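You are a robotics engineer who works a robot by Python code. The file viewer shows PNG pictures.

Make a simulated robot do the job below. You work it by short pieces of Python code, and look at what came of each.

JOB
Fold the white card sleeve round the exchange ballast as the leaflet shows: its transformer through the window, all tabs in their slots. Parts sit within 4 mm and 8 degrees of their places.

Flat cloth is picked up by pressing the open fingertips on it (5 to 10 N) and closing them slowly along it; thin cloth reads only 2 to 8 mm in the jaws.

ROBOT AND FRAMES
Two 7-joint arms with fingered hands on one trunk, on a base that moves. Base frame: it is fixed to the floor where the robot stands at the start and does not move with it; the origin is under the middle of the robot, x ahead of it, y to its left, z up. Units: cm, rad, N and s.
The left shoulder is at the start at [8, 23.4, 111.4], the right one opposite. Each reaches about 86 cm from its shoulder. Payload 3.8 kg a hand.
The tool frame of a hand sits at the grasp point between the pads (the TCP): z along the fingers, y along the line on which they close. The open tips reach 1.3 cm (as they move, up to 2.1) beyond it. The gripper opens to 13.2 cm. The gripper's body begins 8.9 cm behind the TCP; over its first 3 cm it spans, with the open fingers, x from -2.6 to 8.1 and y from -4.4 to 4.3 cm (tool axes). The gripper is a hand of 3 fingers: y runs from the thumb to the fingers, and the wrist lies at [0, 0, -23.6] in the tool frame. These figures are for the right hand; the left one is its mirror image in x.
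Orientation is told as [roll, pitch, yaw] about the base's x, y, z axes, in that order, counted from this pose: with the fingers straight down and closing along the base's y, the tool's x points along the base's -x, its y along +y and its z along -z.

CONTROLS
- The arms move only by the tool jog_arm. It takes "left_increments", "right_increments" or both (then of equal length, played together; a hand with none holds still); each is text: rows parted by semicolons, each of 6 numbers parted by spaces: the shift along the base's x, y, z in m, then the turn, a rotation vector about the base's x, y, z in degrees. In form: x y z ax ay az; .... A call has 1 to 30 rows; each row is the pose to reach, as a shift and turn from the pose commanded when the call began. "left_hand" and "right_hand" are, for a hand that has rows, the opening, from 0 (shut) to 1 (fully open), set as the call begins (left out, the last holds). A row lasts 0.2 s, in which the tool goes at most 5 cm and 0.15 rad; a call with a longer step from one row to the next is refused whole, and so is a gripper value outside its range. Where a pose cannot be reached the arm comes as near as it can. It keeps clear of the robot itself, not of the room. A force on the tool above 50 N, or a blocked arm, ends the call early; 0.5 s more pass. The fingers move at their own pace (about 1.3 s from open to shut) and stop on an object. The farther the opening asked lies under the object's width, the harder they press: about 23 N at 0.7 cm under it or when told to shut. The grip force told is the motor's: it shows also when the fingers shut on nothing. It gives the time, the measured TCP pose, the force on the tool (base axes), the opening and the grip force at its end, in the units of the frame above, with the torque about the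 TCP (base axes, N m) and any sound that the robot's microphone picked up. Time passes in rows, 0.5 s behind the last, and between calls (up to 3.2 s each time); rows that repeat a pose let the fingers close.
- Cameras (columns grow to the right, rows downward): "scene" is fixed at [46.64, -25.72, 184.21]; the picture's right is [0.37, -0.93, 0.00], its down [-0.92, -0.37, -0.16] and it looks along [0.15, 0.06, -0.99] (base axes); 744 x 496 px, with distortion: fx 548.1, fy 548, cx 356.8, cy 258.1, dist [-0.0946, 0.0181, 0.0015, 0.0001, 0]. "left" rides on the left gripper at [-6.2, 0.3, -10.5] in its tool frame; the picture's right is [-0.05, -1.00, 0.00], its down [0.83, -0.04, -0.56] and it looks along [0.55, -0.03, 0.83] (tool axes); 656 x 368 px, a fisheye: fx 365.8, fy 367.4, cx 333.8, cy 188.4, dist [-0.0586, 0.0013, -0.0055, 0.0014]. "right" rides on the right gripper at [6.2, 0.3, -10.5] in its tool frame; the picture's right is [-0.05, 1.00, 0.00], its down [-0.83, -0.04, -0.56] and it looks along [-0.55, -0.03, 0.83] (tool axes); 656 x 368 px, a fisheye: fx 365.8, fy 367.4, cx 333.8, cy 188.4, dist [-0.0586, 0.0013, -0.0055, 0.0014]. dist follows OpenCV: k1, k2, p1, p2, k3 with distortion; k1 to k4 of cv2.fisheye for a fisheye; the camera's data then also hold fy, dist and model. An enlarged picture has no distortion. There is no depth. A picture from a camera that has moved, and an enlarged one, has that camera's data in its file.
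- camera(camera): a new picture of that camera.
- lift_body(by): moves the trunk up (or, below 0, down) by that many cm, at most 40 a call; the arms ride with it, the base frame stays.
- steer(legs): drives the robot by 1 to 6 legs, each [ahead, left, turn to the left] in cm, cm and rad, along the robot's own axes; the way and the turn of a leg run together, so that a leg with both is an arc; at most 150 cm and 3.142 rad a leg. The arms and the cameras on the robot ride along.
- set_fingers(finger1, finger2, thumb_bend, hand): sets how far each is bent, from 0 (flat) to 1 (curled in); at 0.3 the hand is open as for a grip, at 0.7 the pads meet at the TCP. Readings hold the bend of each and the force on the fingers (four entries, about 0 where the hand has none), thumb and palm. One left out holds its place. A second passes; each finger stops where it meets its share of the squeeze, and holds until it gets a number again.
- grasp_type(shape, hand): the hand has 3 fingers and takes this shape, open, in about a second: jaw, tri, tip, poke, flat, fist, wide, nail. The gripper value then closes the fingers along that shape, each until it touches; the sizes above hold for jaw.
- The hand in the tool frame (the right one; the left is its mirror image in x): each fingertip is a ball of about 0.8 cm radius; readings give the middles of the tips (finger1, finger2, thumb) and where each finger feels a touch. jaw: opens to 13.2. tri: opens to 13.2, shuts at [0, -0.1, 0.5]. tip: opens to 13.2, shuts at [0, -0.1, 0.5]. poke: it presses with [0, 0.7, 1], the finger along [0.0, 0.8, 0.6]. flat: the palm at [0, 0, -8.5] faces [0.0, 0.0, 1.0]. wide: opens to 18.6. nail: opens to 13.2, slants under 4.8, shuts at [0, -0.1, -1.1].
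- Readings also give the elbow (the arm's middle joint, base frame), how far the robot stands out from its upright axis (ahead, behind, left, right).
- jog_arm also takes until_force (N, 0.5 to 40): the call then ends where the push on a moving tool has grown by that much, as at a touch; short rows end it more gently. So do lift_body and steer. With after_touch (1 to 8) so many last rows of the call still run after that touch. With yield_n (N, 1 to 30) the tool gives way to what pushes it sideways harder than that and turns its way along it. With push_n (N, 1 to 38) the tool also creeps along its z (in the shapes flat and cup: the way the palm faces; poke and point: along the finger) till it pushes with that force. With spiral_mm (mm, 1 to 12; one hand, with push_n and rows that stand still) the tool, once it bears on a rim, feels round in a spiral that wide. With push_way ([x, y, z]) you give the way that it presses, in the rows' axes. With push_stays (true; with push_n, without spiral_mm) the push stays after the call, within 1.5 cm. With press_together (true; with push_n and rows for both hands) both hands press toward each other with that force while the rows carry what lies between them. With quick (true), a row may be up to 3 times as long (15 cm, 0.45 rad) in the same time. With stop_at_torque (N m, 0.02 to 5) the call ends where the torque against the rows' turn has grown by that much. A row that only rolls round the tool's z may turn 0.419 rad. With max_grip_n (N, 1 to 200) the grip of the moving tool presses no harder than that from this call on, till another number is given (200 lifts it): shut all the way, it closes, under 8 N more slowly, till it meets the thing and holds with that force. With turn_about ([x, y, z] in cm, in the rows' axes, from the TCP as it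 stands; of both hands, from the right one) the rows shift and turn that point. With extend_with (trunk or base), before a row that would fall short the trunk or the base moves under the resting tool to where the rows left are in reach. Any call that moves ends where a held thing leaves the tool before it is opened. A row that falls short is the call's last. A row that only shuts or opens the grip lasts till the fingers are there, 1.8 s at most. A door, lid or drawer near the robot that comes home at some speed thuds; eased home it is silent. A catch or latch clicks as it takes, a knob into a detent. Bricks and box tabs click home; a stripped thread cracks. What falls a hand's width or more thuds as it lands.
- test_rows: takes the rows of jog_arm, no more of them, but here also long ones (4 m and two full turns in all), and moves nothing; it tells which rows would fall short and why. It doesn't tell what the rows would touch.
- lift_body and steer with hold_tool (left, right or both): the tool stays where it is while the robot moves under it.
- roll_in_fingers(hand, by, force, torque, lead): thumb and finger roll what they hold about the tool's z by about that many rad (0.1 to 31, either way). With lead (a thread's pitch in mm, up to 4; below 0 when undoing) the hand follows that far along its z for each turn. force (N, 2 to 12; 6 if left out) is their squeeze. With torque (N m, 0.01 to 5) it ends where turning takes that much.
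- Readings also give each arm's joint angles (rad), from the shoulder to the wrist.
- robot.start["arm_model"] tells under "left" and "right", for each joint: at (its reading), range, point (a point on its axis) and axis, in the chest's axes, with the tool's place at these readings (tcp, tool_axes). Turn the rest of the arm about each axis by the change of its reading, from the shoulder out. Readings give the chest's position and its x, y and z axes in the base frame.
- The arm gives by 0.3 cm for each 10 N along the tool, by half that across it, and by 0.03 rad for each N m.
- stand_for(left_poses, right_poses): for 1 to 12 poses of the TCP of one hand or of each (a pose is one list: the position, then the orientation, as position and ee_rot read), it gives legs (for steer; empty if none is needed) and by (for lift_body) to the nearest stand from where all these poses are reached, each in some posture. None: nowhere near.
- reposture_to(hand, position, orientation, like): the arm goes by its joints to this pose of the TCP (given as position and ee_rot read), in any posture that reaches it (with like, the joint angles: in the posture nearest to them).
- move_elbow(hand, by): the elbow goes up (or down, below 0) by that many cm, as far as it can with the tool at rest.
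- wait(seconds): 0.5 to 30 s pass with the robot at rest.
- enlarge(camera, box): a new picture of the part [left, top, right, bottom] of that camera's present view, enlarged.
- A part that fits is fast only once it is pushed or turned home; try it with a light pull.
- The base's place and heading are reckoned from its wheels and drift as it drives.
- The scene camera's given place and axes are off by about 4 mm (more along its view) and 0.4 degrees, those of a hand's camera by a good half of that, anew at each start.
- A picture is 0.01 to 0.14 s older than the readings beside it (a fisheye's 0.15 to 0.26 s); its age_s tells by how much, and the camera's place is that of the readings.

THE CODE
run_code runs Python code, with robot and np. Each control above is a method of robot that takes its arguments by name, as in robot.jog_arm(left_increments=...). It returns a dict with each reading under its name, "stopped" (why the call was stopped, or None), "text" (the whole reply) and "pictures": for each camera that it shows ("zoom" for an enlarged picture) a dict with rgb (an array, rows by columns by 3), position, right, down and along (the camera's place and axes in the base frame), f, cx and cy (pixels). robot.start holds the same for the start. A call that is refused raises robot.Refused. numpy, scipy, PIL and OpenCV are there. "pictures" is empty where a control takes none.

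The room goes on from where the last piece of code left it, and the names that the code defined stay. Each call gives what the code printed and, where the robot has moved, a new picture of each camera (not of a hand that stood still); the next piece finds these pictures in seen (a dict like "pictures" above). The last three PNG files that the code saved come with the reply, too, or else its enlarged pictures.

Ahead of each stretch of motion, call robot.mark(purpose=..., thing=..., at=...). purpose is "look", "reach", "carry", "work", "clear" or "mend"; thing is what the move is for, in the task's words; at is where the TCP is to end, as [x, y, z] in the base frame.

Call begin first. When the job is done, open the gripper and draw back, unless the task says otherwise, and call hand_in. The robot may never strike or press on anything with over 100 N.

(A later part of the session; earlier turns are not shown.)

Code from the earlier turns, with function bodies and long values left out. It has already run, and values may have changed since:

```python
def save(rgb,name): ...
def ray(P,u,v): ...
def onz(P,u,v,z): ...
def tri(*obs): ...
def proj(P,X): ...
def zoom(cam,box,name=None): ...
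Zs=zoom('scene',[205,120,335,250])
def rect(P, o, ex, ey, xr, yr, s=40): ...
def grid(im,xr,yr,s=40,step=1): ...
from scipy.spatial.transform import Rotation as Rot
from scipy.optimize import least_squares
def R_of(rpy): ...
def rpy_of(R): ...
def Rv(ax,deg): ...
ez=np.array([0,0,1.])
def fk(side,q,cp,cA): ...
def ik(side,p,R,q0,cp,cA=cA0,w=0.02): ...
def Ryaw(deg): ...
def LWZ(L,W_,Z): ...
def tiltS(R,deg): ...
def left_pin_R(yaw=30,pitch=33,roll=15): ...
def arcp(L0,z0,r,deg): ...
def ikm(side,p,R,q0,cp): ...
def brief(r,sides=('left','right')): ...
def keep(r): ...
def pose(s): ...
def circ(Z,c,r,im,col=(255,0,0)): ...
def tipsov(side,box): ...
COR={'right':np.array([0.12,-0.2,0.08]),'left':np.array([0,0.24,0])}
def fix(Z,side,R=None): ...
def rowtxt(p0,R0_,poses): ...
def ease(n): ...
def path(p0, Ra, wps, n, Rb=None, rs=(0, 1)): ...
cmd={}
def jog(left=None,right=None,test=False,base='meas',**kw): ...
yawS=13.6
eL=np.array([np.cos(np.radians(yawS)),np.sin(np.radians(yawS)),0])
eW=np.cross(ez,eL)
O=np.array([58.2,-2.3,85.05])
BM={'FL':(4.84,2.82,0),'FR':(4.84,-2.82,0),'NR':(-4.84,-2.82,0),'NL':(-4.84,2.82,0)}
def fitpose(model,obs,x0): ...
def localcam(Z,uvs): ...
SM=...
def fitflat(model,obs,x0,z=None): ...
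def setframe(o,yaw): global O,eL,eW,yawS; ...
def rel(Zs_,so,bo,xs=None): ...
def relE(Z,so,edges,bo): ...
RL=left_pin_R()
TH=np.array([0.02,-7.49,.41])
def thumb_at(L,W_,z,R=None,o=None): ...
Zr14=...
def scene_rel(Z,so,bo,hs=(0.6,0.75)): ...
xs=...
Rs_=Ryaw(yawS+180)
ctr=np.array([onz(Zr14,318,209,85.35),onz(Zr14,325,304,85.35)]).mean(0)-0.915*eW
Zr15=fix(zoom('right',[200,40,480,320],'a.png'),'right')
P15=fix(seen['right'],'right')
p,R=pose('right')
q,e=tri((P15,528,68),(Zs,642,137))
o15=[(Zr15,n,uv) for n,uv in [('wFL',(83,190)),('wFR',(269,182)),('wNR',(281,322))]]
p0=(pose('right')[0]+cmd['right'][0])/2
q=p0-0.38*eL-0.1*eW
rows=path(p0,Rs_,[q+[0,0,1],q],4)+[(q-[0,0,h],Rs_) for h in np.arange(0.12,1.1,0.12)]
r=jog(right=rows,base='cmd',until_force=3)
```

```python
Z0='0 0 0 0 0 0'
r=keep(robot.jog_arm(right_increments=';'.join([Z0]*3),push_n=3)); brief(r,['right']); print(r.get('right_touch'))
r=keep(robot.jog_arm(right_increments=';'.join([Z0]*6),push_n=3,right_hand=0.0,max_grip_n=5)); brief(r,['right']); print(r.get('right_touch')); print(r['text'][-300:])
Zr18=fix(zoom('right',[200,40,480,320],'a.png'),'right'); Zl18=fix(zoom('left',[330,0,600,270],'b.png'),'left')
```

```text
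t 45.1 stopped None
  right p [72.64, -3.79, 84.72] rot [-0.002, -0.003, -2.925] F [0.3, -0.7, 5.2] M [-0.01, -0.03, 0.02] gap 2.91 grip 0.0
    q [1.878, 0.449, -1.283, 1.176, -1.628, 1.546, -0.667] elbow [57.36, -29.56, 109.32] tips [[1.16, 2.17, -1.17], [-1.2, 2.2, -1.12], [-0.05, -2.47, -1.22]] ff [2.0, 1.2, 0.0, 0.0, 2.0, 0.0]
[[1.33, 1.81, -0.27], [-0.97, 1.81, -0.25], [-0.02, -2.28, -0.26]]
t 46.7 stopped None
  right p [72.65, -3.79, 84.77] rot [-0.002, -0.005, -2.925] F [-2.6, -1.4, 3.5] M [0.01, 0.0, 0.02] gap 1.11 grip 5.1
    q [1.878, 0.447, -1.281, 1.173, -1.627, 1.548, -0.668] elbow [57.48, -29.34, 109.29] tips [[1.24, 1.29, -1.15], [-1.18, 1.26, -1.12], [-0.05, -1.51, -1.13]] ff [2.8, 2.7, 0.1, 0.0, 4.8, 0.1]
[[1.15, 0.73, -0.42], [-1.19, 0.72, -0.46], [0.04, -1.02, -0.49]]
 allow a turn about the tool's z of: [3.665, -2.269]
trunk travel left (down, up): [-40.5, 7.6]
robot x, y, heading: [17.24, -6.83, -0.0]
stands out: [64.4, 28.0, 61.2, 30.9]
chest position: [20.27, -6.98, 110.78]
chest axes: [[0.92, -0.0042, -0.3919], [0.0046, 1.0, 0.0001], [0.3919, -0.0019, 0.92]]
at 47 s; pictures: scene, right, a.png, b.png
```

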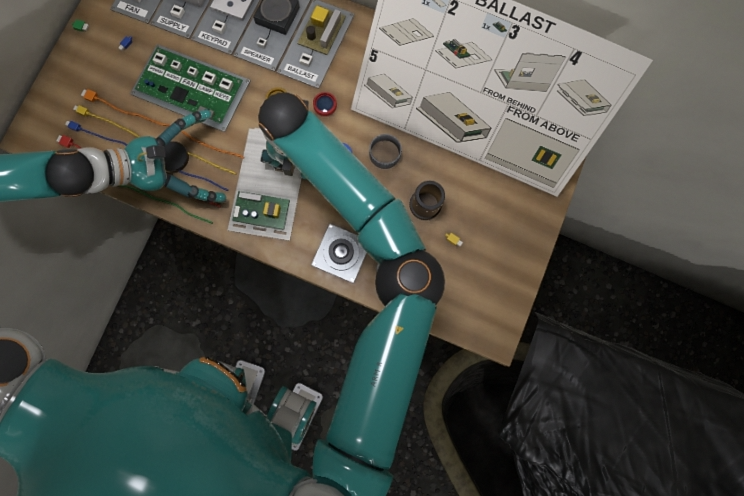

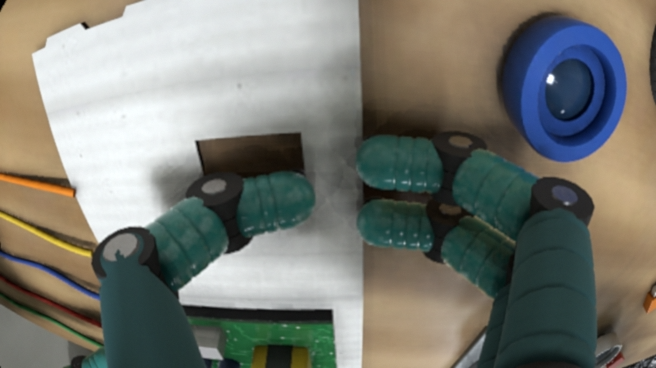

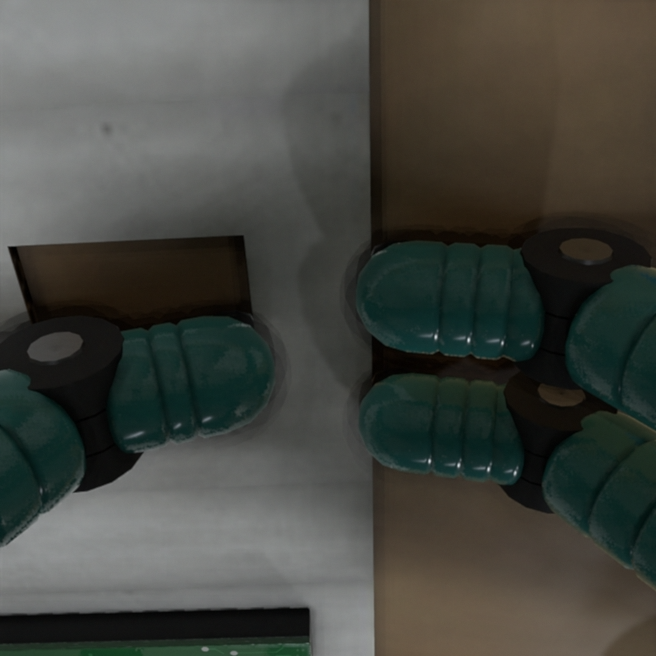

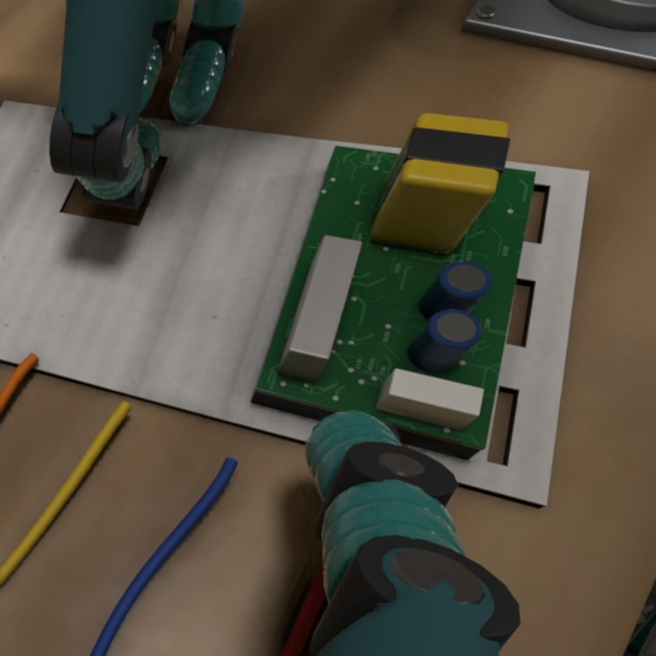

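```python
setframe([57.98,-1.77,85.32],12.1)
def thumb_at(L,W_,z,R=None):
    R=RL if R is None else R
    return LWZ(L,W_,z)-R@TH
robot.mark(purpose='work',thing='exchange ballast (nudge to its place)',at=list(thumb_at(5.0,5.6,1.15)))
p0=(pose('left')[0]+cmd['left'][0])/2; cmd['left']=(p0,RL); print('thumb now',[(p0+RL@TH-O)@a for a in (eL,eW,ez)])
rows=path(p0,RL,[thumb_at(5.0,7.2,1.3),thumb_at(5.0,6.3,1.15)],5)+[(thumb_at(5.0,w,1.15),RL) for w in (6.1,5.9,5.75)]
r=jog(left=rows,base='cmd',until_force=4); brief(r); print(r.get('left_touch'))
Zs19=zoom('scene',[215,175,315,245],'a.png'); Zl19=fix(zoom('left',[330,0,600,270],'b.png'),'left')
```

```text
thumb now [np.float64(5.327425742007111), np.float64(7.329198273935454), np.float64(3.022343698469328)]
t 48.7 stopped None
  left p [67.45, 9.08, 88.31] rot [0.381, -0.946, -1.296] F [0.3, 0.1, 0.8] M [-0.04, 0.03, -0.02] gap 13.17 grip 0.0
    q [1.272, 1.587, -1.204, 2.262, -2.419, 0.29, -1.079] elbow [37.76, 46.69, 111.76] tips [[-1.29, 7.35, 0.55], [1.2, 7.44, 0.48], [0.02, -7.49, 0.41]] ff [0.1, 0.0, 0.1, 0.0, 0.6, 0.1]
  right p [72.66, -3.78, 84.78] rot [-0.002, -0.005, -2.925] F [-1.8, -1.0, 3.1] M [0.0, -0.02, 0.01] gap 1.1 grip 5.3
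    q [1.88, 0.447, -1.283, 1.173, -1.627, 1.548, -0.668] elbow [57.48, -29.34, 109.29] tips [[1.24, 1.29, -1.15], [-1.18, 1.26, -1.12], [-0.05, -1.51, -1.13]] ff [2.8, 2.8, 0.0, 0.0, 4.8, 0.1]
[None, None, [-0.33, -8.3, 1.09]]
at 49 s; pictures: scene, left, a.png, b.png
```

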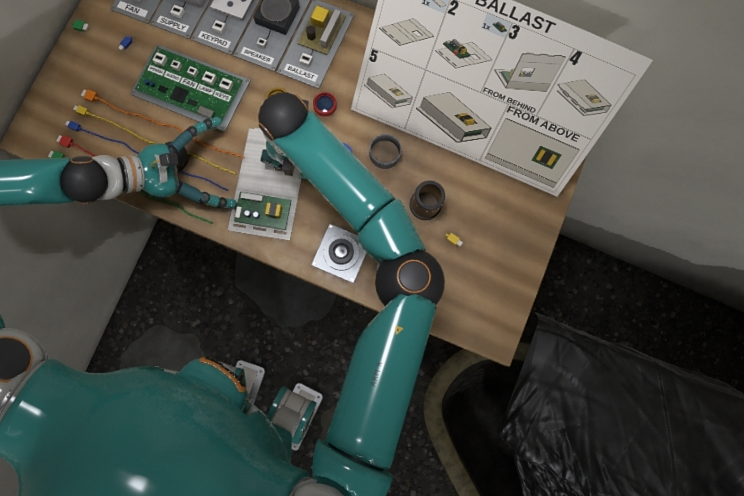

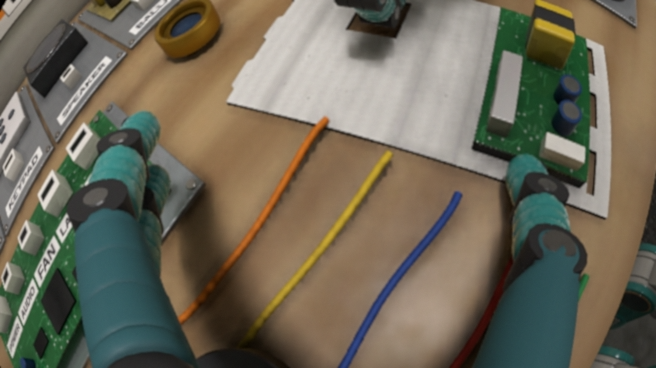

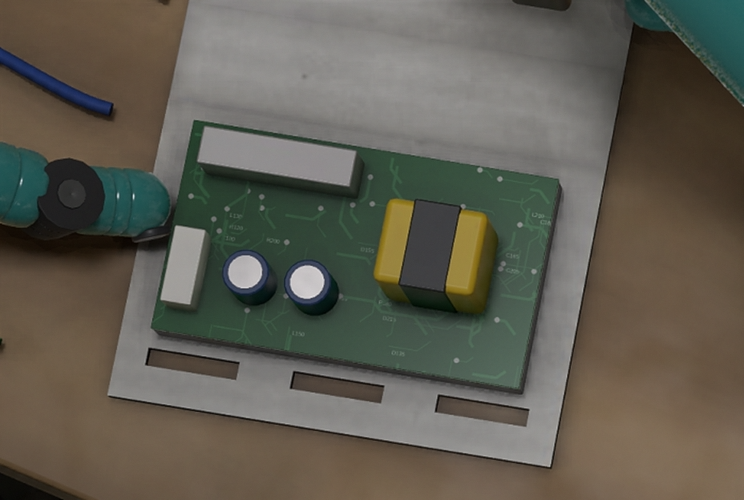

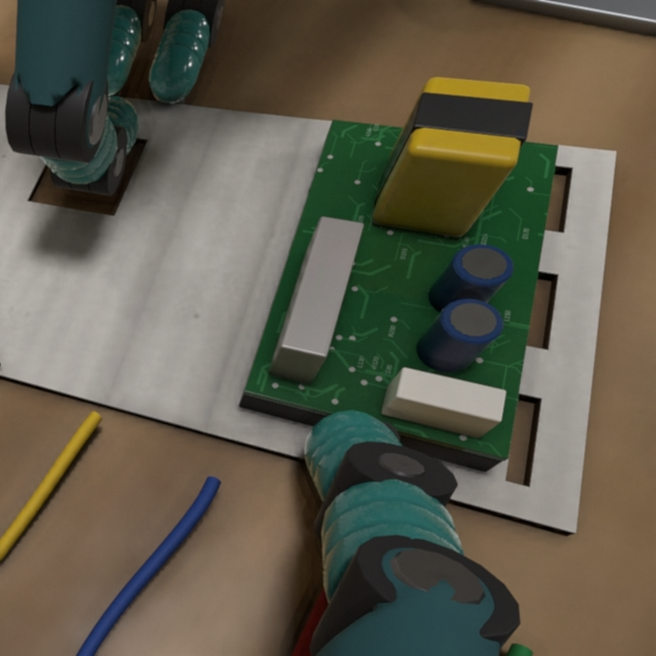

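```python
xs=scene_rel(Zs19,[('NL',(108,396)),('NR',(551,466)),('sLFL',(149,348)),('sRFR',(529,410)),('sRNR',(527,427))],[('NL',(194,120)),('FL',(559,179)),('FR',(519,386)),('NR',(151,327)),('cap1',(308,281)),('cap2',(244,271))],hs=(0.7,))
Rs=Rv(ez,xs[3])
for n,uv in [('bottom FR',(523,394)),('bottom FL',(562,187)),('bottom NR',(158,334))]: print(n,Rs.T@(onz(Zs19,*uv,85.44)-xs[:3]))
p,R=pose('left'); c=p+R@np.array([-0.33,-8.3,1.09]); print('nail contact',[(c-O)@a for a in (eL,eW,ez)]); c=p+R@TH; print('thumb',[(c-O)@a for a in (eL,eW,ez)])
```

```text
[58.48 -1.45 85.44 12.67] 1.3 h 0.7 [4.63 0.06 0.7 ] -90.1 1.5
bottom FR [ 1.77 -4.8   0.  ]
bottom FL [ 7.4  -4.81  0.  ]
bottom NR [1.81 4.9  0.  ]
nail contact [np.float64(4.4727838575102945), np.float64(4.649959865898166), np.float64(0.8604966994978156)]
thumb [np.float64(4.909744723781402), np.float64(5.640750155152623), np.float64(1.1220302615250972)]
at 49 s; pictures: none, as the robot has not moved
```

```python
robot.mark(purpose='work',thing='exchange ballast (hold down on the sleeve)',at=list(thumb_at(5.25,4.7,1.5)))
p0=thumb_at(4.95,5.7,1.14); cmd['left']=(p0,RL)
rows=path(p0,RL,[thumb_at(5.1,6.0,2.0),thumb_at(5.27,5.2,2.3),thumb_at(5.27,4.7,1.85)],5)+[(thumb_at(5.27,4.7,z),RL) for z in np.arange(1.73,1.0,-0.12)]
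r=jog(left=rows,base='cmd',until_force=3); brief(r,['left']); print(r.get('left_touch'))
r=keep(robot.jog_arm(left_increments=';'.join([Z0]*4),push_n=6,push_way=[0,0,-1],push_stays=True)); brief(r); print(r.get('left_touch'))
p,R=pose('left'); c=p+R@np.array(r['left_touch'][2]); print('contact',[(c-O)@a for a in (eL,eW,ez)])
Zs20=zoom('scene',[215,175,315,245],'a.png')
```

```text
t 50.8 stopped stopped in row 8 (left hand): the force on the tool changed by as much as was asked; the commanded pose now lies on the row's line, as far along as the tool got
  left p [68.06, 8.26, 89.06] rot [0.377, -0.947, -1.292] F [0.8, -0.7, 0.8] M [-0.05, 0.01, 0.0] gap 13.17 grip 0.0
    q [1.306, 1.566, -1.204, 2.258, -2.386, 0.321, -1.089] elbow [38.7, 46.3, 111.67] tips [[-1.29, 7.35, 0.55], [1.2, 7.44, 0.48], [0.02, -7.49, 0.41]] ff [0.1, 0.1, 0.0, 0.0, 0.7, 0.0]
[None, None, [0.43, -8.28, 0.91]]
t 51.7 stopped None
  left p [68.06, 8.14, 88.92] rot [0.361, -0.956, -1.279] F [1.3, 1.5, 6.2] M [-0.31, 0.37, -0.05] gap 13.16 grip 0.0
    q [1.306, 1.562, -1.211, 2.25, -2.375, 0.307, -1.094] elbow [38.56, 45.99, 111.71] tips [[-1.29, 7.35, 0.55], [1.2, 7.44, 0.48], [0.02, -7.49, 0.41]] ff [0.1, 0.1, 0.0, 0.0, 8.0, 0.1]
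  right p [72.67, -3.95, 84.83] rot [-0.001, -0.005, -2.925] F [1.0, -0.6, 0.9] M [0.01, 0.04, 0.0] gap 1.09 grip 4.8
    q [1.88, 0.449, -1.281, 1.175, -1.627, 1.548, -0.668] elbow [57.08, -29.39, 109.4] tips [[1.17, 1.13, -1.1], [-1.18, 1.26, -1.12], [-0.05, -1.51, -1.13]] ff [2.0, 2.5, 0.0, 0.0, 4.0, 0.0]
[None, None, [0.38, -8.32, 1.0]]
contact [np.float64(4.764184546886243), np.float64(4.04244639846959), np.float64(1.0549439166632766)]
at 52 s; pictures: scene, left, a.png
```

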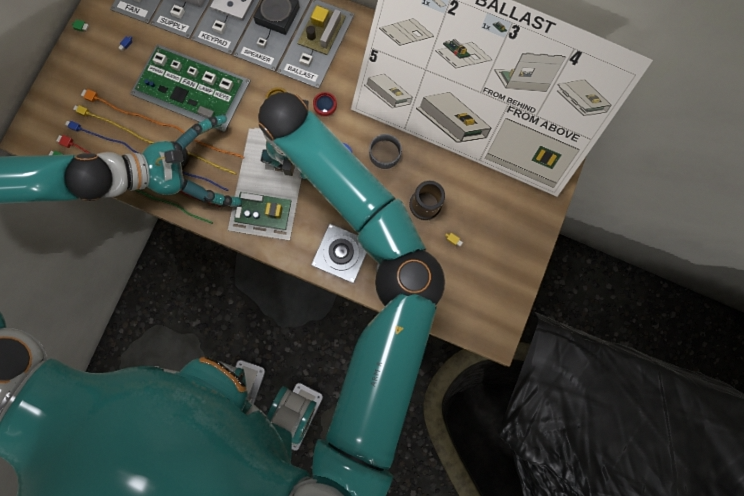

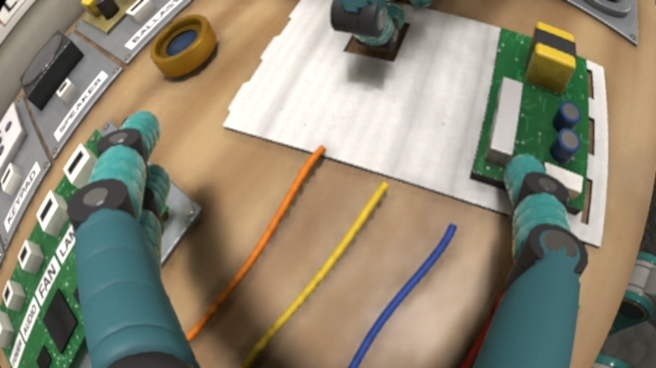

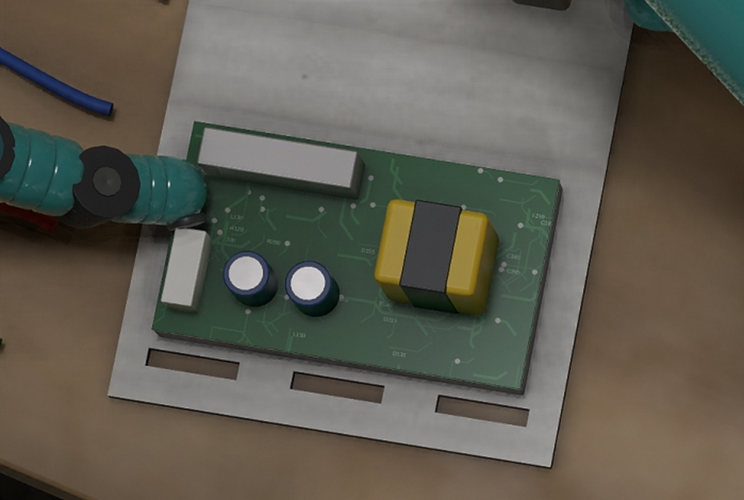

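```python
pr,Rr=pose('right')
camoff=np.array([6.2,.3,-10.5])+COR['right']
def intool(Z,R,X): return R.T@(np.array(X)-Z['position'])+camoff
Zc=Zr18
def on_tool_plane(Z,R,uv,zt):
    o,d=ray(Z,*uv); d=R.T@d; return camoff+d*(zt-camoff[2])/d[2]
for n,uv in [('wFR',(244,236)),('wFL',(9,246)),('edge',(369,0)),('edge',(374,650))]: print(n,on_tool_plane(Zc,Rr,uv,-0.47))
print('ballast far edge bottom',on_tool_plane(Zc,Rr,(308,608),-0.47))
setframe(O,12.3)
pr0=np.array([72.66,-3.83,84.78]); print('tcp in sleeve',(pr0-O)@eL,(pr0-O)@eW)
Rr0=Ryaw(192.4)
def arc(p,R,piv,angs): return [(piv+Rv(-eW,a)@(p-piv),Rv(-eW,a)@R) for a in angs]
xw=on_tool_plane(Zc,Rr,(244,236),-0.47)[0]
piv1=pr0+(xw-(15.72-8.08))*eL+np.array([0,0,0.36]); print(piv1,(piv1-O)@eL)
cmd['right']=(pr0,Rr0)
jog(right=arc(pr0,Rr0,piv1,np.arange(5,71,5)),test=True,base='cmd');
```

```text
wFR [ 1.72 -1.13 -0.47]
wFL [ 1.75 -4.59 -0.47]
edge [ 4.76  0.71 -0.47]
edge [-8.26  0.67 -0.47]
ballast far edge bottom [-6.75 -0.69 -0.47]
tcp in sleeve 13.904186436983217 -5.139999953853299
[66.88 -5.09 85.14] 7.986418133487687
every row is in reach
right fingertips at the last pose, as now bent (base frame): [[68.8, -6.0, 92.0], [68.0, -6.2, 89.8], [67.7, -3.3, 90.9]]
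at 52 s; pictures: scene
```

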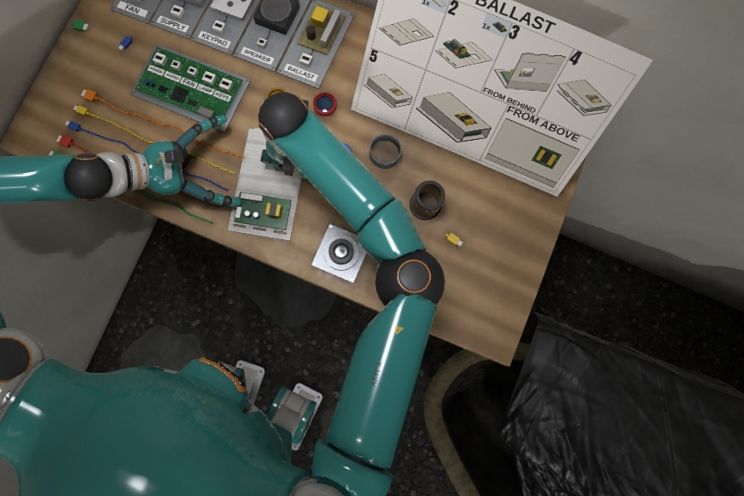

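```python
piv1=piv1-0.05*eL
robot.mark(purpose='work',thing='card sleeve (fold up the back wall)',at=list(arc(pr0,Rr0,piv1,[65])[0][0]))
r=jog(right=arc(pr0,Rr0,piv1,[2,5,9,13,17,20]),base='cmd'); brief(r); print(r.get('right_touch'))
Zl21=fix(zoom('left',[210,0,620,260],'b.png'),'left')
```

```text
t 53.3 stopped None
  left p [68.06, 8.14, 88.93] rot [0.358, -0.955, -1.277] F [0.6, 1.4, 5.6] M [-0.29, 0.39, -0.06] gap 13.15 grip 0.0
    q [1.307, 1.564, -1.211, 2.25, -2.372, 0.305, -1.096] elbow [38.56, 45.99, 111.71] tips [[-1.29, 7.35, 0.55], [1.2, 7.44, 0.48], [0.02, -7.49, 0.41]] ff [0.0, 0.0, 0.0, 0.0, 8.6, 0.0]
  right p [72.47, -3.93, 86.71] rot [-0.002, 0.344, -2.923] F [-1.7, -0.5, -1.2] M [-0.01, 0.0, 0.02] gap 0.98 grip 4.9
    q [1.871, 0.613, -1.321, 1.62, -1.92, 1.396, -0.351] elbow [56.67, -34.27, 110.73] tips [[1.24, 1.19, -1.02], [-1.18, 1.24, -0.99], [0.06, -1.67, -1.07]] ff [2.0, 2.4, 0.1, 0.0, 4.6, 0.0]
[[1.11, 0.75, -0.26], [-1.34, 0.65, -0.32], [0.17, -1.12, -0.23]]
at 53 s; pictures: scene, right, b.png
```

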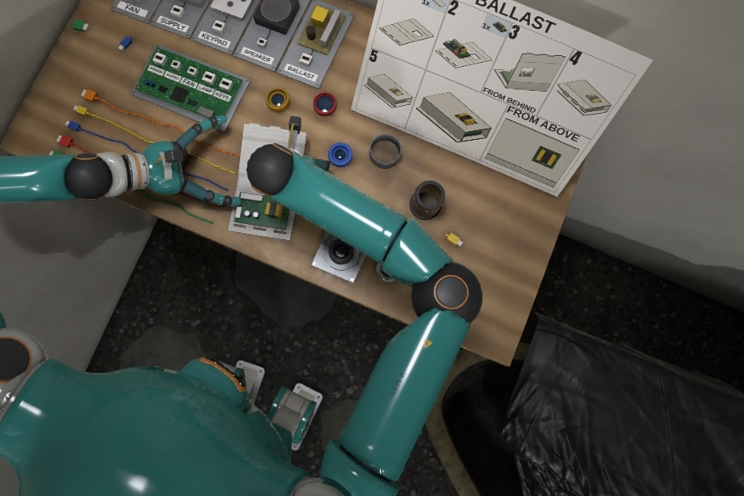

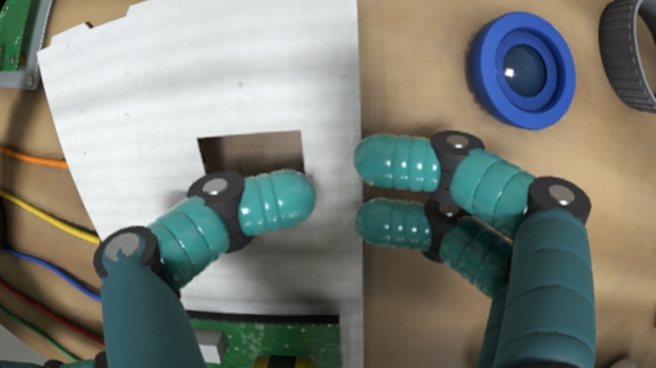

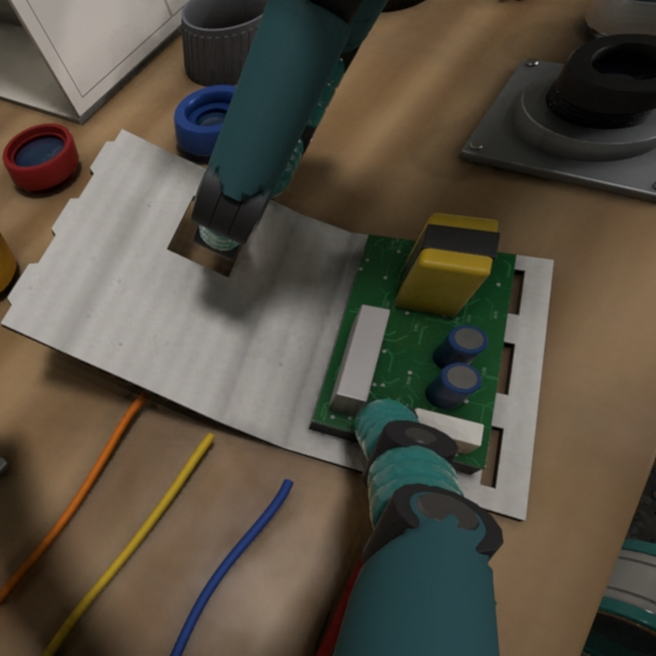

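```python
angs=[24,29,35,41,47,53,59,64,68,70]
t=jog(right=arc(pr0,Rr0,piv1,angs),base='cmd',test=True)
if 'every row is in reach' in t['text']:
    r=jog(right=arc(pr0,Rr0,piv1,angs),base='cmd'); brief(r); print(r.get('right_touch'))
    Zl22=fix(zoom('left',[260,0,620,260],'b.png'),'left'); Zs22=zoom('scene',[205,130,335,250],'a.png')
```

```text
every row is in reach
right fingertips at the last pose, as now bent (base frame): [[68.9, -5.9, 92.0], [68.1, -6.1, 89.8], [67.8, -3.3, 91.0]]
t 56.1 stopped stopped in row 10 (right hand): the held thing left the tool; the commanded pose is now the measured one
  left p [68.04, 8.14, 88.85] rot [0.358, -0.955, -1.277] F [-1.8, -0.4, 6.3] M [-0.31, 0.37, -0.04] gap 13.16 grip 0.0
    q [1.314, 1.569, -1.21, 2.258, -2.367, 0.311, -1.096] elbow [38.71, 46.08, 111.7] tips [[-1.29, 7.35, 0.55], [1.2, 7.44, 0.48], [0.02, -7.59, 0.35]] ff [0.0, 0.1, 0.1, 0.1, 5.7, 0.0]
  right p [69.12, -4.73, 90.51] rot [-0.007, 1.216, -2.928] F [0.0, -0.4, 1.0] M [-0.02, 0.02, 0.02] gap 0.0 grip 2.2
    q [2.218, 0.538, -2.042, 2.203, -2.859, 1.569, 0.778] elbow [56.2, -29.85, 118.58] tips [[1.16, 0.52, -1.04], [-1.18, 0.53, -1.1], [0.02, -0.89, -1.28]] ff [0.1, 0.0, 0.1, 0.1, 0.1, 0.1]
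None
at 56 s; pictures: scene, right, b.png, a.png
```

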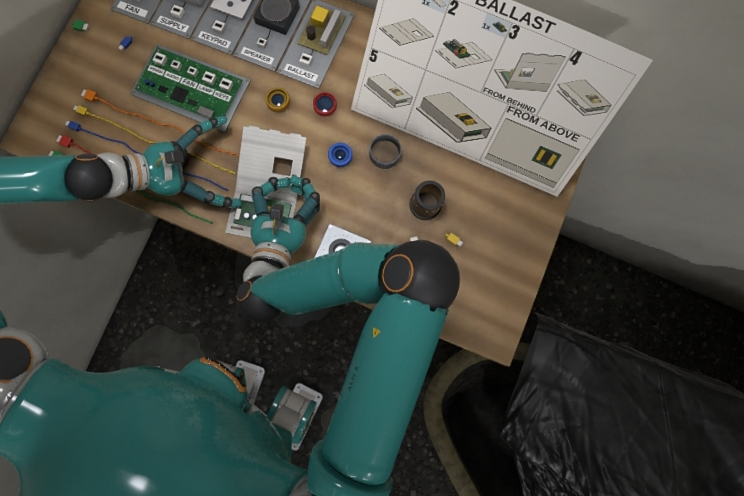

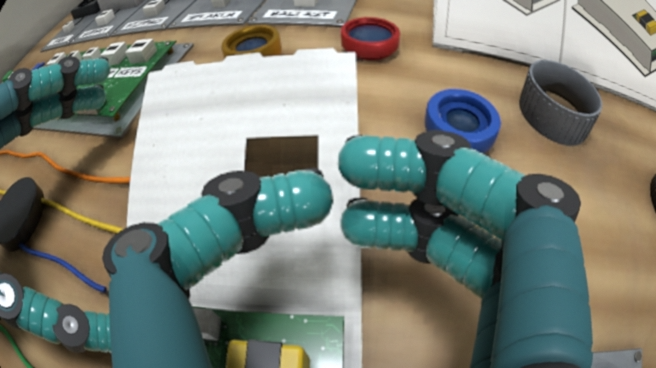

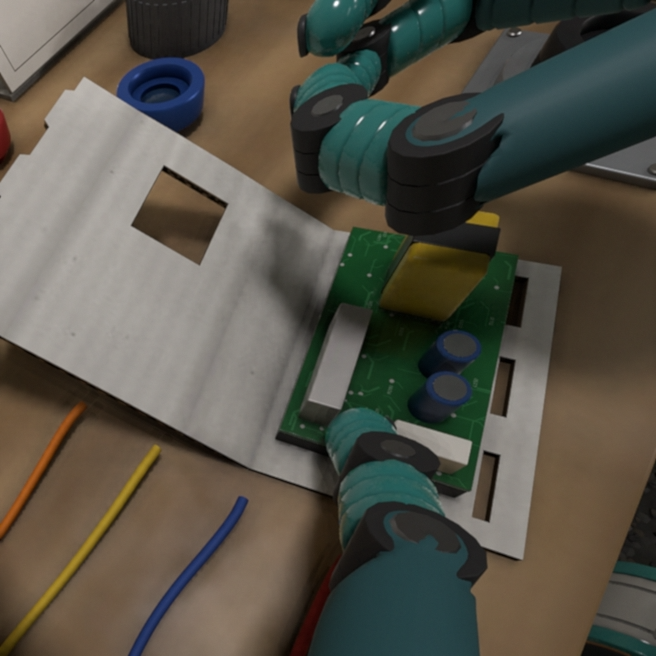

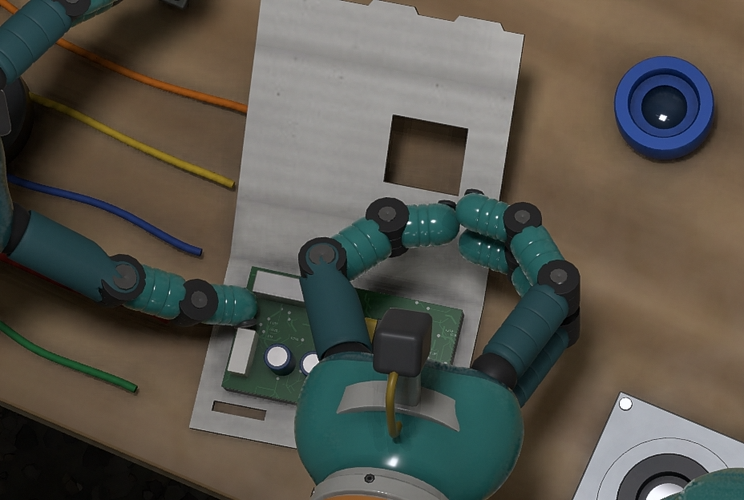

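```python
C1,C2,C3=8.08,10.8,17.7; HT=0.125
def chain(L,W_,th,side=1):
    # flat coordinate L, on the inner face (side=1), middle (0) or outer face (-1); hinges at mid-thickness; z=0 is the base's upper face
    p=np.array([0.,-HT]); a=0; l0=0
    for c,t in zip((C1,C2,C3),th):
        if L<=c: break
        p=p+(c-l0)*np.array([np.cos(a),np.sin(a)]); l0=c; a+=np.radians(t)
    p=p+(L-l0)*np.array([np.cos(a),np.sin(a)])+side*HT*np.array([-np.sin(a),np.cos(a)])
    return np.array([p[0],W_,p[1]])
def fitchain(obs,x0,fixed={},shifts=False):
    Zs_=[]
    for o in obs:
        if not any(o[0] is z for z in Zs_): Zs_.append(o[0])
    def f(x):
        out=[]
        for Z,n,uv,*sd in obs:
            m=SM[n] if isinstance(n,str) else n
            X=x[:3]+Rv(ez,x[3])@chain(m[0],m[1],x[4:7],sd[0] if sd else 1)
            k=[Z is z for z in Zs_].index(True)
            if shifts and k>0: X=X+x[7+3*(k-1):10+3*(k-1)]
            out+=list((proj(Z,X)[0]-uv))
        for k,v in fixed.items(): out.append((x[k]-v)*30)
        if shifts: out+=list(x[7:]*1.0)
        return np.array(out)
    s=least_squares(f,np.r_[x0,np.zeros(3*(len(Zs_)-1)*shifts)],loss='soft_l1',f_scale=2); print(s.x,np.abs(s.fun).max().round(1)); return s.x
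oS=[(Zs22,n,uv) for n,uv in [('NL',(190,428)),('sLFL',(214,401)),('sLFR',(267,410)),('FR',(524,35)),('wFL',(393,115)),('wFR',(468,129)),('wNL',(385,181)),('wNR',(461,195))]]
oLf=[(Zl22,n,uv) for n,uv in [('NL',(524,557)),('NR',(562,266)),('sLNL',(489,521)),('sRNR',(528,279)),('FR',(84,77)),('wFR',(164,166)),('wNR',(228,204)),('wNL',(201,265)),('wFL',(132,225))]]+[(Zl22,(8.08,5.87),(248,465))]
fitchain(oLf,[58,-2,85.2,12,30,0,0]); fitchain(oS+oLf,[58,-2,85.4,12,30,0,0],{2:85.44},shifts=True)
xs,e=fitflat(SM,[o for o in oLf if o[1] in ('NL','NR','sLNL','sRNR')],[58,-2,85,10]); 
t,R,e2=fitpose(BM,[(Zl22,n,uv) for n,uv in [('NL',(277,433)),('FL',(353,228)),('FR',(518,254)),('NR',(471,486)),('hFL',(336,304)),('hFR',(372,308)),('hNL',(305,400)),('hNR',(338,408)),('cap1',(458,346)),('cap2',(448,387))]],np.r_[LWZ(4.6,0,1),0,0,np.radians(yawS-90)])
Rs=Rv(ez,xs[3]); print(xs,Rs.T@(t-xs[:3]),Rot.from_matrix(Rs.T@R).as_euler('xyz',degrees=True),e2)
Zr22=fix(zoom('right',[110,30,400,320],'a.png'),'right')
```

```text
[57.48 -1.97 84.83 10.82 22.81  1.12  0.46] 2.1
[57.78 -1.27 85.44 10.87 22.64  1.58 -0.08 -0.3  -0.71 -0.62] 2.2
[57.44 -2.02 84.76 10.8 ] [ 4.78 -0.05  0.99] [ -1.09  -0.3  -90.82] 5.744046950773831
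at 56 s; pictures: a.png
```

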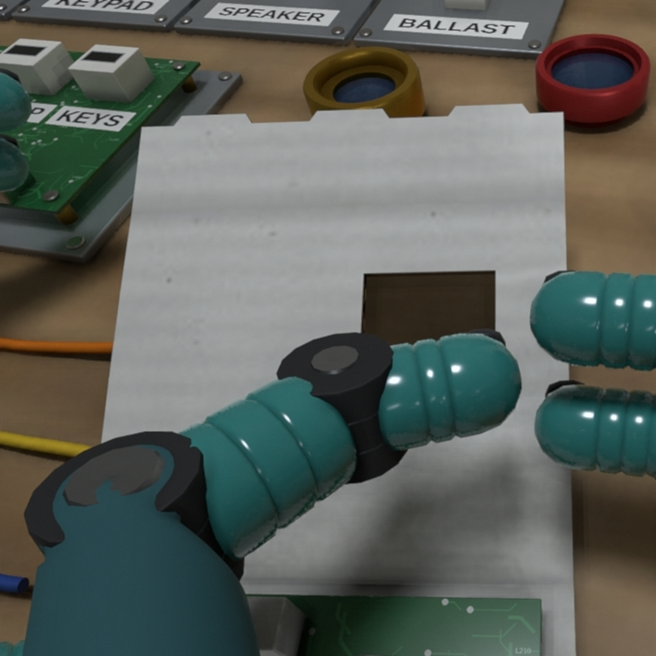

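```python
oR=[(Zr22,n,uv) for n,uv in [('FL',(142,127)),('FR',(564,112)),('wFL',(363,272)),('wFR',(496,271))]]
x=fitchain(oR,[57.3,-1.6,85.3,10.8,23,1,0],{2:85.3,5:1,6:0})
setframe([57.3,-1.62,85.3],10.8)
def Rtool(tilt): return tiltS(Ryaw(yawS+90),tilt)
TN=np.array([0,-3.2,-1.15])
def ball(Lf,W_,th,off):
    # centre of a ball that touches the outer face (off>0) or the inner face (off<0)
    a=chain(Lf,W_,th,0); n=(chain(Lf,W_,th,-1)-a)/HT
    return LWZ(*(a+n*off))
def toS(p): return np.array([(p-O)@eL,(p-O)@eW,p[2]-O[2]])
pr,Rr=pose('right'); Rh=Rtool(-15)
Wp=1.0
pA=LWZ(21.2,Wp,7.0)-Rh@TN
print(toS(pr),toS(pA),np.degrees(Rot.from_matrix(Rh@Rr.T).magnitude()))
right=path(pr,Rr,[pr+[0,0,6],pA+[-2,0,6],pA],22,Rh,rs=(0.05,0.95))
print(np.array([toS(p) for p,_ in right])[::3])
jog(right=right,test=True);
```

```text
[57.17 -1.67 85.31 10.57 22.27  1.   -0.  ] 1.6
[11.03 -5.27  5.21] [17.81  1.    6.72] 118.25983462223189
[[11.04 -5.26  5.66]
 [11.27 -4.94  7.38]
 [11.98 -4.02  9.11]
 [13.2  -2.54 10.28]
 [14.69 -0.93 10.49]
 [16.12  0.33  9.68]
 [17.19  0.93  8.21]
 [17.81  1.    6.72]]
right hand would fall short: row 18, 19, 20, 21, 22 (row 18: the arm is stretched; short by 0.4 cm and 0.052 rad; no clear posture reaches the last pose from here; it does with the base 10.0 cm ahead and 0.0 to the left; it does with the tool turned by [0.105, -0.506, 0.0] rad about the base axes; with extend_with the robot looks for a place from which the rows are in reach)
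right fingertips at the last pose, as now bent (base frame): [[74.6, 1.6, 93.2], [74.2, 3.9, 93.2], [75.7, 3.0, 92.9]]
at 56 s; pictures: scene
```

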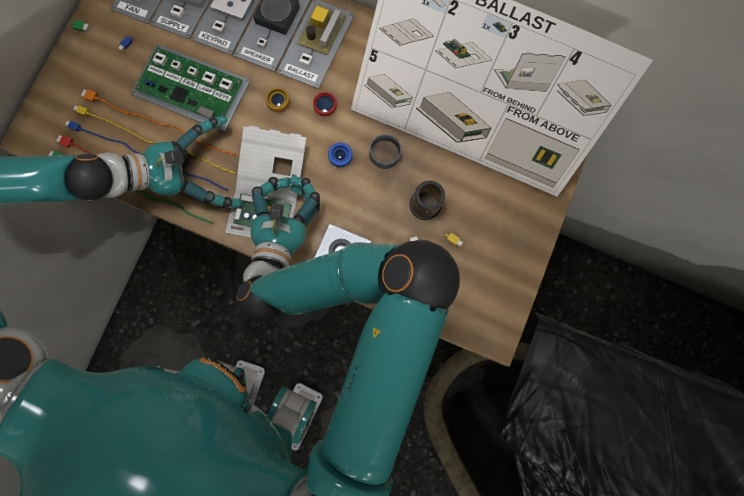

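```python
setframe([57.22,-1.65,85.3],10.7)
def Rtool(tilt,roll=0): return tiltS(Rv(eL,roll)@Ryaw(yawS+90),tilt)
print(Rtool(0,10)[:,2]@eW)
Wp=0.5
for tilt,roll in [(-3,0),(-5,10),(-8,12)]:
    Rh=Rtool(tilt,roll); pA=LWZ(21.0,Wp,5.0)-Rh@TN
    right=path(pr,Rr,[pr+[0,0,7],pA+[-1,0,8],pA],22,Rh,rs=(0.05,0.9))
    print(tilt,roll); jog(right=right,test=True)
```

```text
0.17364817766693036
-3 0
every row is in reach
right fingertips at the last pose, as now bent (base frame): [[74.3, 1.0, 90.4], [73.9, 3.3, 90.4], [75.5, 2.4, 90.4]]
-5 10
every row is in reach
right fingertips at the last pose, as now bent (base frame): [[74.3, 1.0, 90.3], [73.9, 3.3, 90.7], [75.5, 2.4, 90.5]]
-8 12
every row is in reach
right fingertips at the last pose, as now bent (base frame): [[74.3, 1.0, 90.5], [73.9, 3.3, 91.0], [75.5, 2.4, 90.6]]
at 56 s; pictures: scene
```

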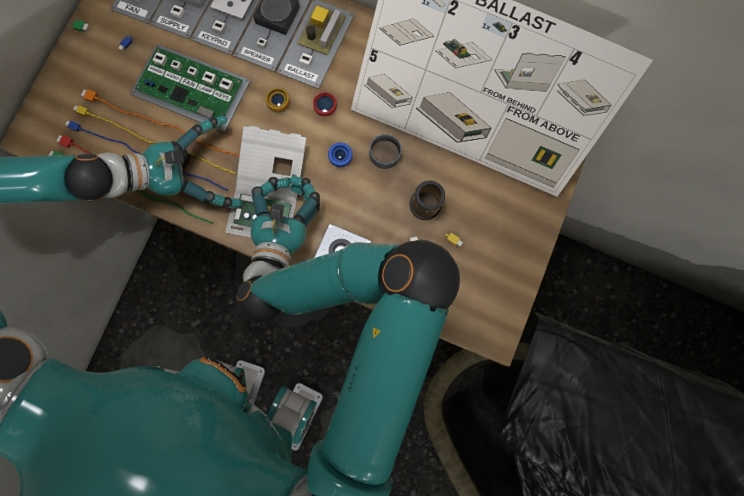

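```python
Rh=Rtool(-5,10); pA=LWZ(21.1,Wp,5.2)-Rh@TN
r=keep(robot.jog_arm(left_increments=';'.join([Z0]*5),push_n=12,push_way=[0,0,-1],push_stays=True)); brief(r,['left']); print(r.get('left_touch'))
pr,Rr=pose('right')
right=path(pr,Rr,[pr+[0,0,7],pA+[-0.5,0,8],pA],22,Rh,rs=(0.05,0.9))
print(np.array([toS(p+R@TN) for p,R in right])[10:])
robot.mark(purpose='reach',thing='card sleeve (behind its raised end)',at=list(pA))
r=jog(right=right,right_hand=0.35); brief(r)
Zr23=fix(zoom('right',[150,0,520,368],'a.png'),'right'); Zl23=fix(zoom('left',[150,0,620,280],'b.png'),'left')
```

```text
t 57.6 stopped None
  left p [67.87, 8.02, 88.75] rot [0.341, -0.963, -1.266] F [-1.2, 1.7, 13.4] M [-0.53, 0.78, -0.14] gap 13.19 grip 0.1
    q [1.318, 1.569, -1.218, 2.251, -2.351, 0.293, -1.105] elbow [38.73, 46.08, 111.55] tips [[-1.29, 7.35, 0.55], [1.2, 7.44, 0.48], [0.0, -7.5, 0.4]] ff [0.1, 0.0, 0.0, 0.1, 11.7, 0.0]
[None, None, [0.48, -8.36, 1.02]]
[[16.03  0.04 12.22]
 [16.92  0.25 12.11]
 [17.76  0.41 11.81]
 [18.53  0.52 11.33]
 [19.2   0.58 10.7 ]
 [19.77  0.59  9.94]
 [20.23  0.54  9.07]
 [20.58  0.46  8.15]
 [20.82  0.38  7.23]
 [20.96  0.46  6.49]
 [21.05  0.5   5.8 ]
 [21.1   0.5   5.2 ]]
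t 62.4 stopped None
  left p [67.86, 7.98, 88.75] rot [0.341, -0.963, -1.267] F [-1.7, 1.7, 11.2] M [-0.56, 0.76, -0.14] gap 13.12 grip 0.0
    q [1.321, 1.571, -1.218, 2.253, -2.349, 0.295, -1.107] elbow [38.56, 46.11, 111.73] tips [[-1.29, 7.35, 0.55], [1.2, 7.44, 0.48], [0.0, -7.5, 0.4]] ff [0.1, 0.0, 0.0, 0.1, 11.3, 0.0]
  right p [74.64, 2.21, 89.7] rot [0.085, -0.172, 1.744] F [-1.1, -0.8, 0.2] M [-0.04, -0.02, 0.0] gap 4.74 grip 0.0
    q [2.03, 0.276, -1.292, 0.744, -1.37, 1.545, 0.712] elbow [56.24, -22.76, 111.99] tips [[1.22, 3.02, -1.07], [-1.26, 3.12, -1.01], [-0.04, -3.27, -1.18]] ff [0.0, 0.1, 0.0, 0.0, 0.1, 0.0]
at 62 s; pictures: scene, right, a.png, b.png
```

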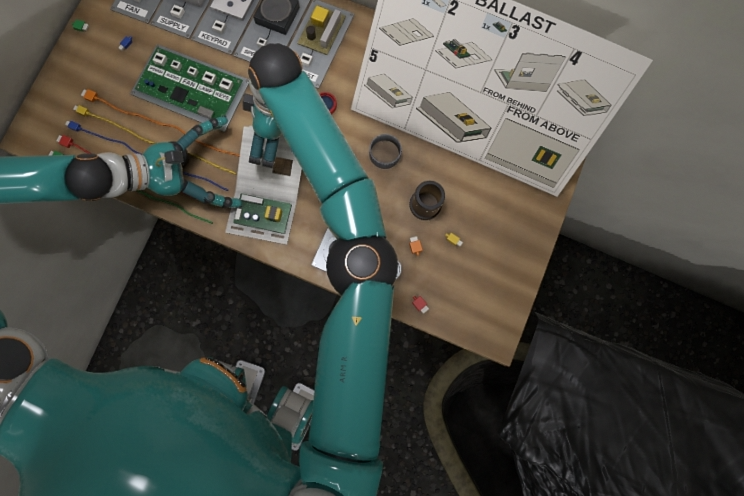

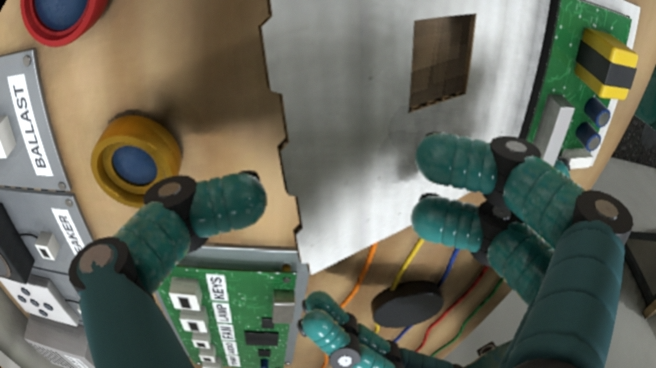

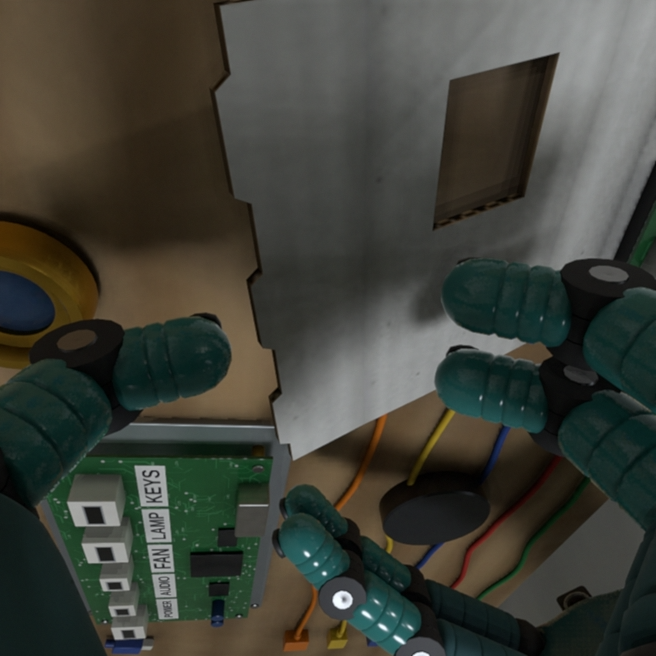

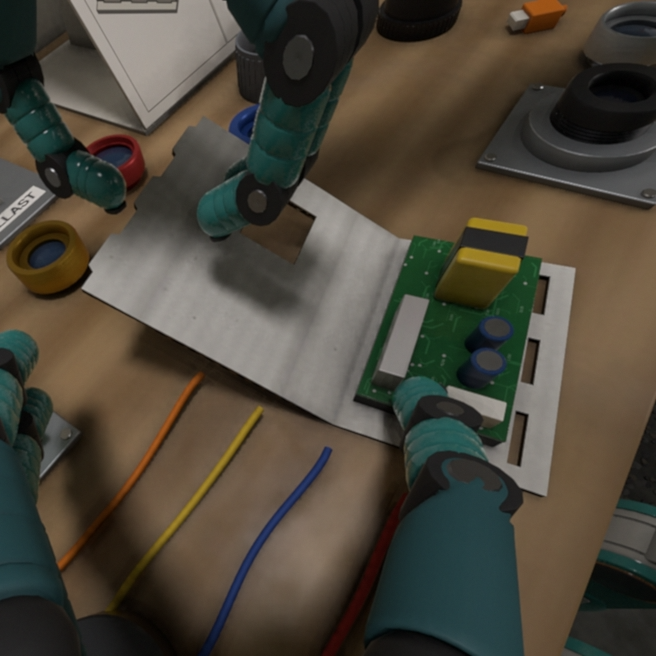

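```python
TN=np.array([-0.04,-3.27,-1.18])
p0=(pose('right')[0]+pA)/2; cmd['right']=(p0,Rh)
tips=[LWZ(20.85,Wp,4.2),LWZ(20.1,Wp,3.4),LWZ(19.1,Wp,3.0),LWZ(18.2,Wp,3.05)]
rolls=[10]*4; tilts=[-5]*4
for a,Lf in zip([26,30,35,40,45,50,55,60,64],[18.3,18.0,17.7,17.4,17.1,16.9,16.8,16.8,16.8]):
    tips.append(ball(Lf,Wp,(a,1,0),0.9)); rolls.append(10*(1-(a-23)/45)); tilts.append(-5+5*(a-23)/41)
print(np.array([toS(t) for t in tips]))
right=[(t-Rtool(ti,ro)@TN,Rtool(ti,ro)) for t,ti,ro in zip(tips,tilts,rolls)]
robot.mark(purpose='work',thing='card sleeve (fold up the back wall)',at=list(right[-1][0]))
t=jog(right=right,base='cmd',test=True)
if 'every row is in reach' in t['text']:
    r=jog(right=right,base='cmd',until_force=8); brief(r); print(r.get('right_touch'))
    Zr24=fix(zoom('right',[150,0,520,368],'a.png'),'right'); Zl24=fix(zoom('left',[240,0,620,280],'b.png'),'left')
```

```text
[[20.85  0.5   4.2 ]
 [20.1   0.5   3.4 ]
 [19.1   0.5   3.  ]
 [18.2   0.5   3.05]
 [17.62  0.5   3.67]
 [17.07  0.5   4.17]
 [16.42  0.5   4.76]
 [15.74  0.5   5.27]
 [15.03  0.5   5.7 ]
 [14.37  0.5   6.13]
 [13.74  0.5   6.57]
 [13.14  0.5   7.04]
 [12.62  0.5   7.38]]
every row is in reach
right fingertips at the last pose, as now bent (base frame): [[63.5, -1.1, 92.4], [63.0, 1.3, 92.5], [69.4, 1.3, 92.6]]
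t 67.3 stopped None
  left p [67.88, 8.0, 88.75] rot [0.341, -0.963, -1.266] F [-1.3, 0.4, 10.6] M [-0.55, 0.74, -0.1] gap 13.19 grip 0.1
    q [1.318, 1.571, -1.215, 2.255, -2.353, 0.295, -1.101] elbow [38.52, 46.12, 111.73] tips [[-1.29, 7.35, 0.55], [1.2, 7.44, 0.48], [0.0, -7.5, 0.4]] ff [0.0, 0.0, 0.0, 0.0, 11.3, 0.0]
  right p [66.24, 0.64, 91.49] rot [-0.003, -0.019, 1.754] F [0.8, -0.4, 0.1] M [0.0, -0.01, 0.03] gap 4.71 grip 0.0
    q [2.072, 0.469, -1.346, 1.382, -1.447, 1.539, 1.169] elbow [57.06, -28.02, 115.13] tips [[1.22, 3.02, -1.07], [-1.26, 3.12, -1.01], [-0.02, -3.21, -1.01]] ff [0.0, 0.0, 0.0, 0.0, 1.1, 0.1]
[None, None, [-0.01, -2.51, -1.36]]
at 67 s; pictures: scene, right, a.png, b.png
```

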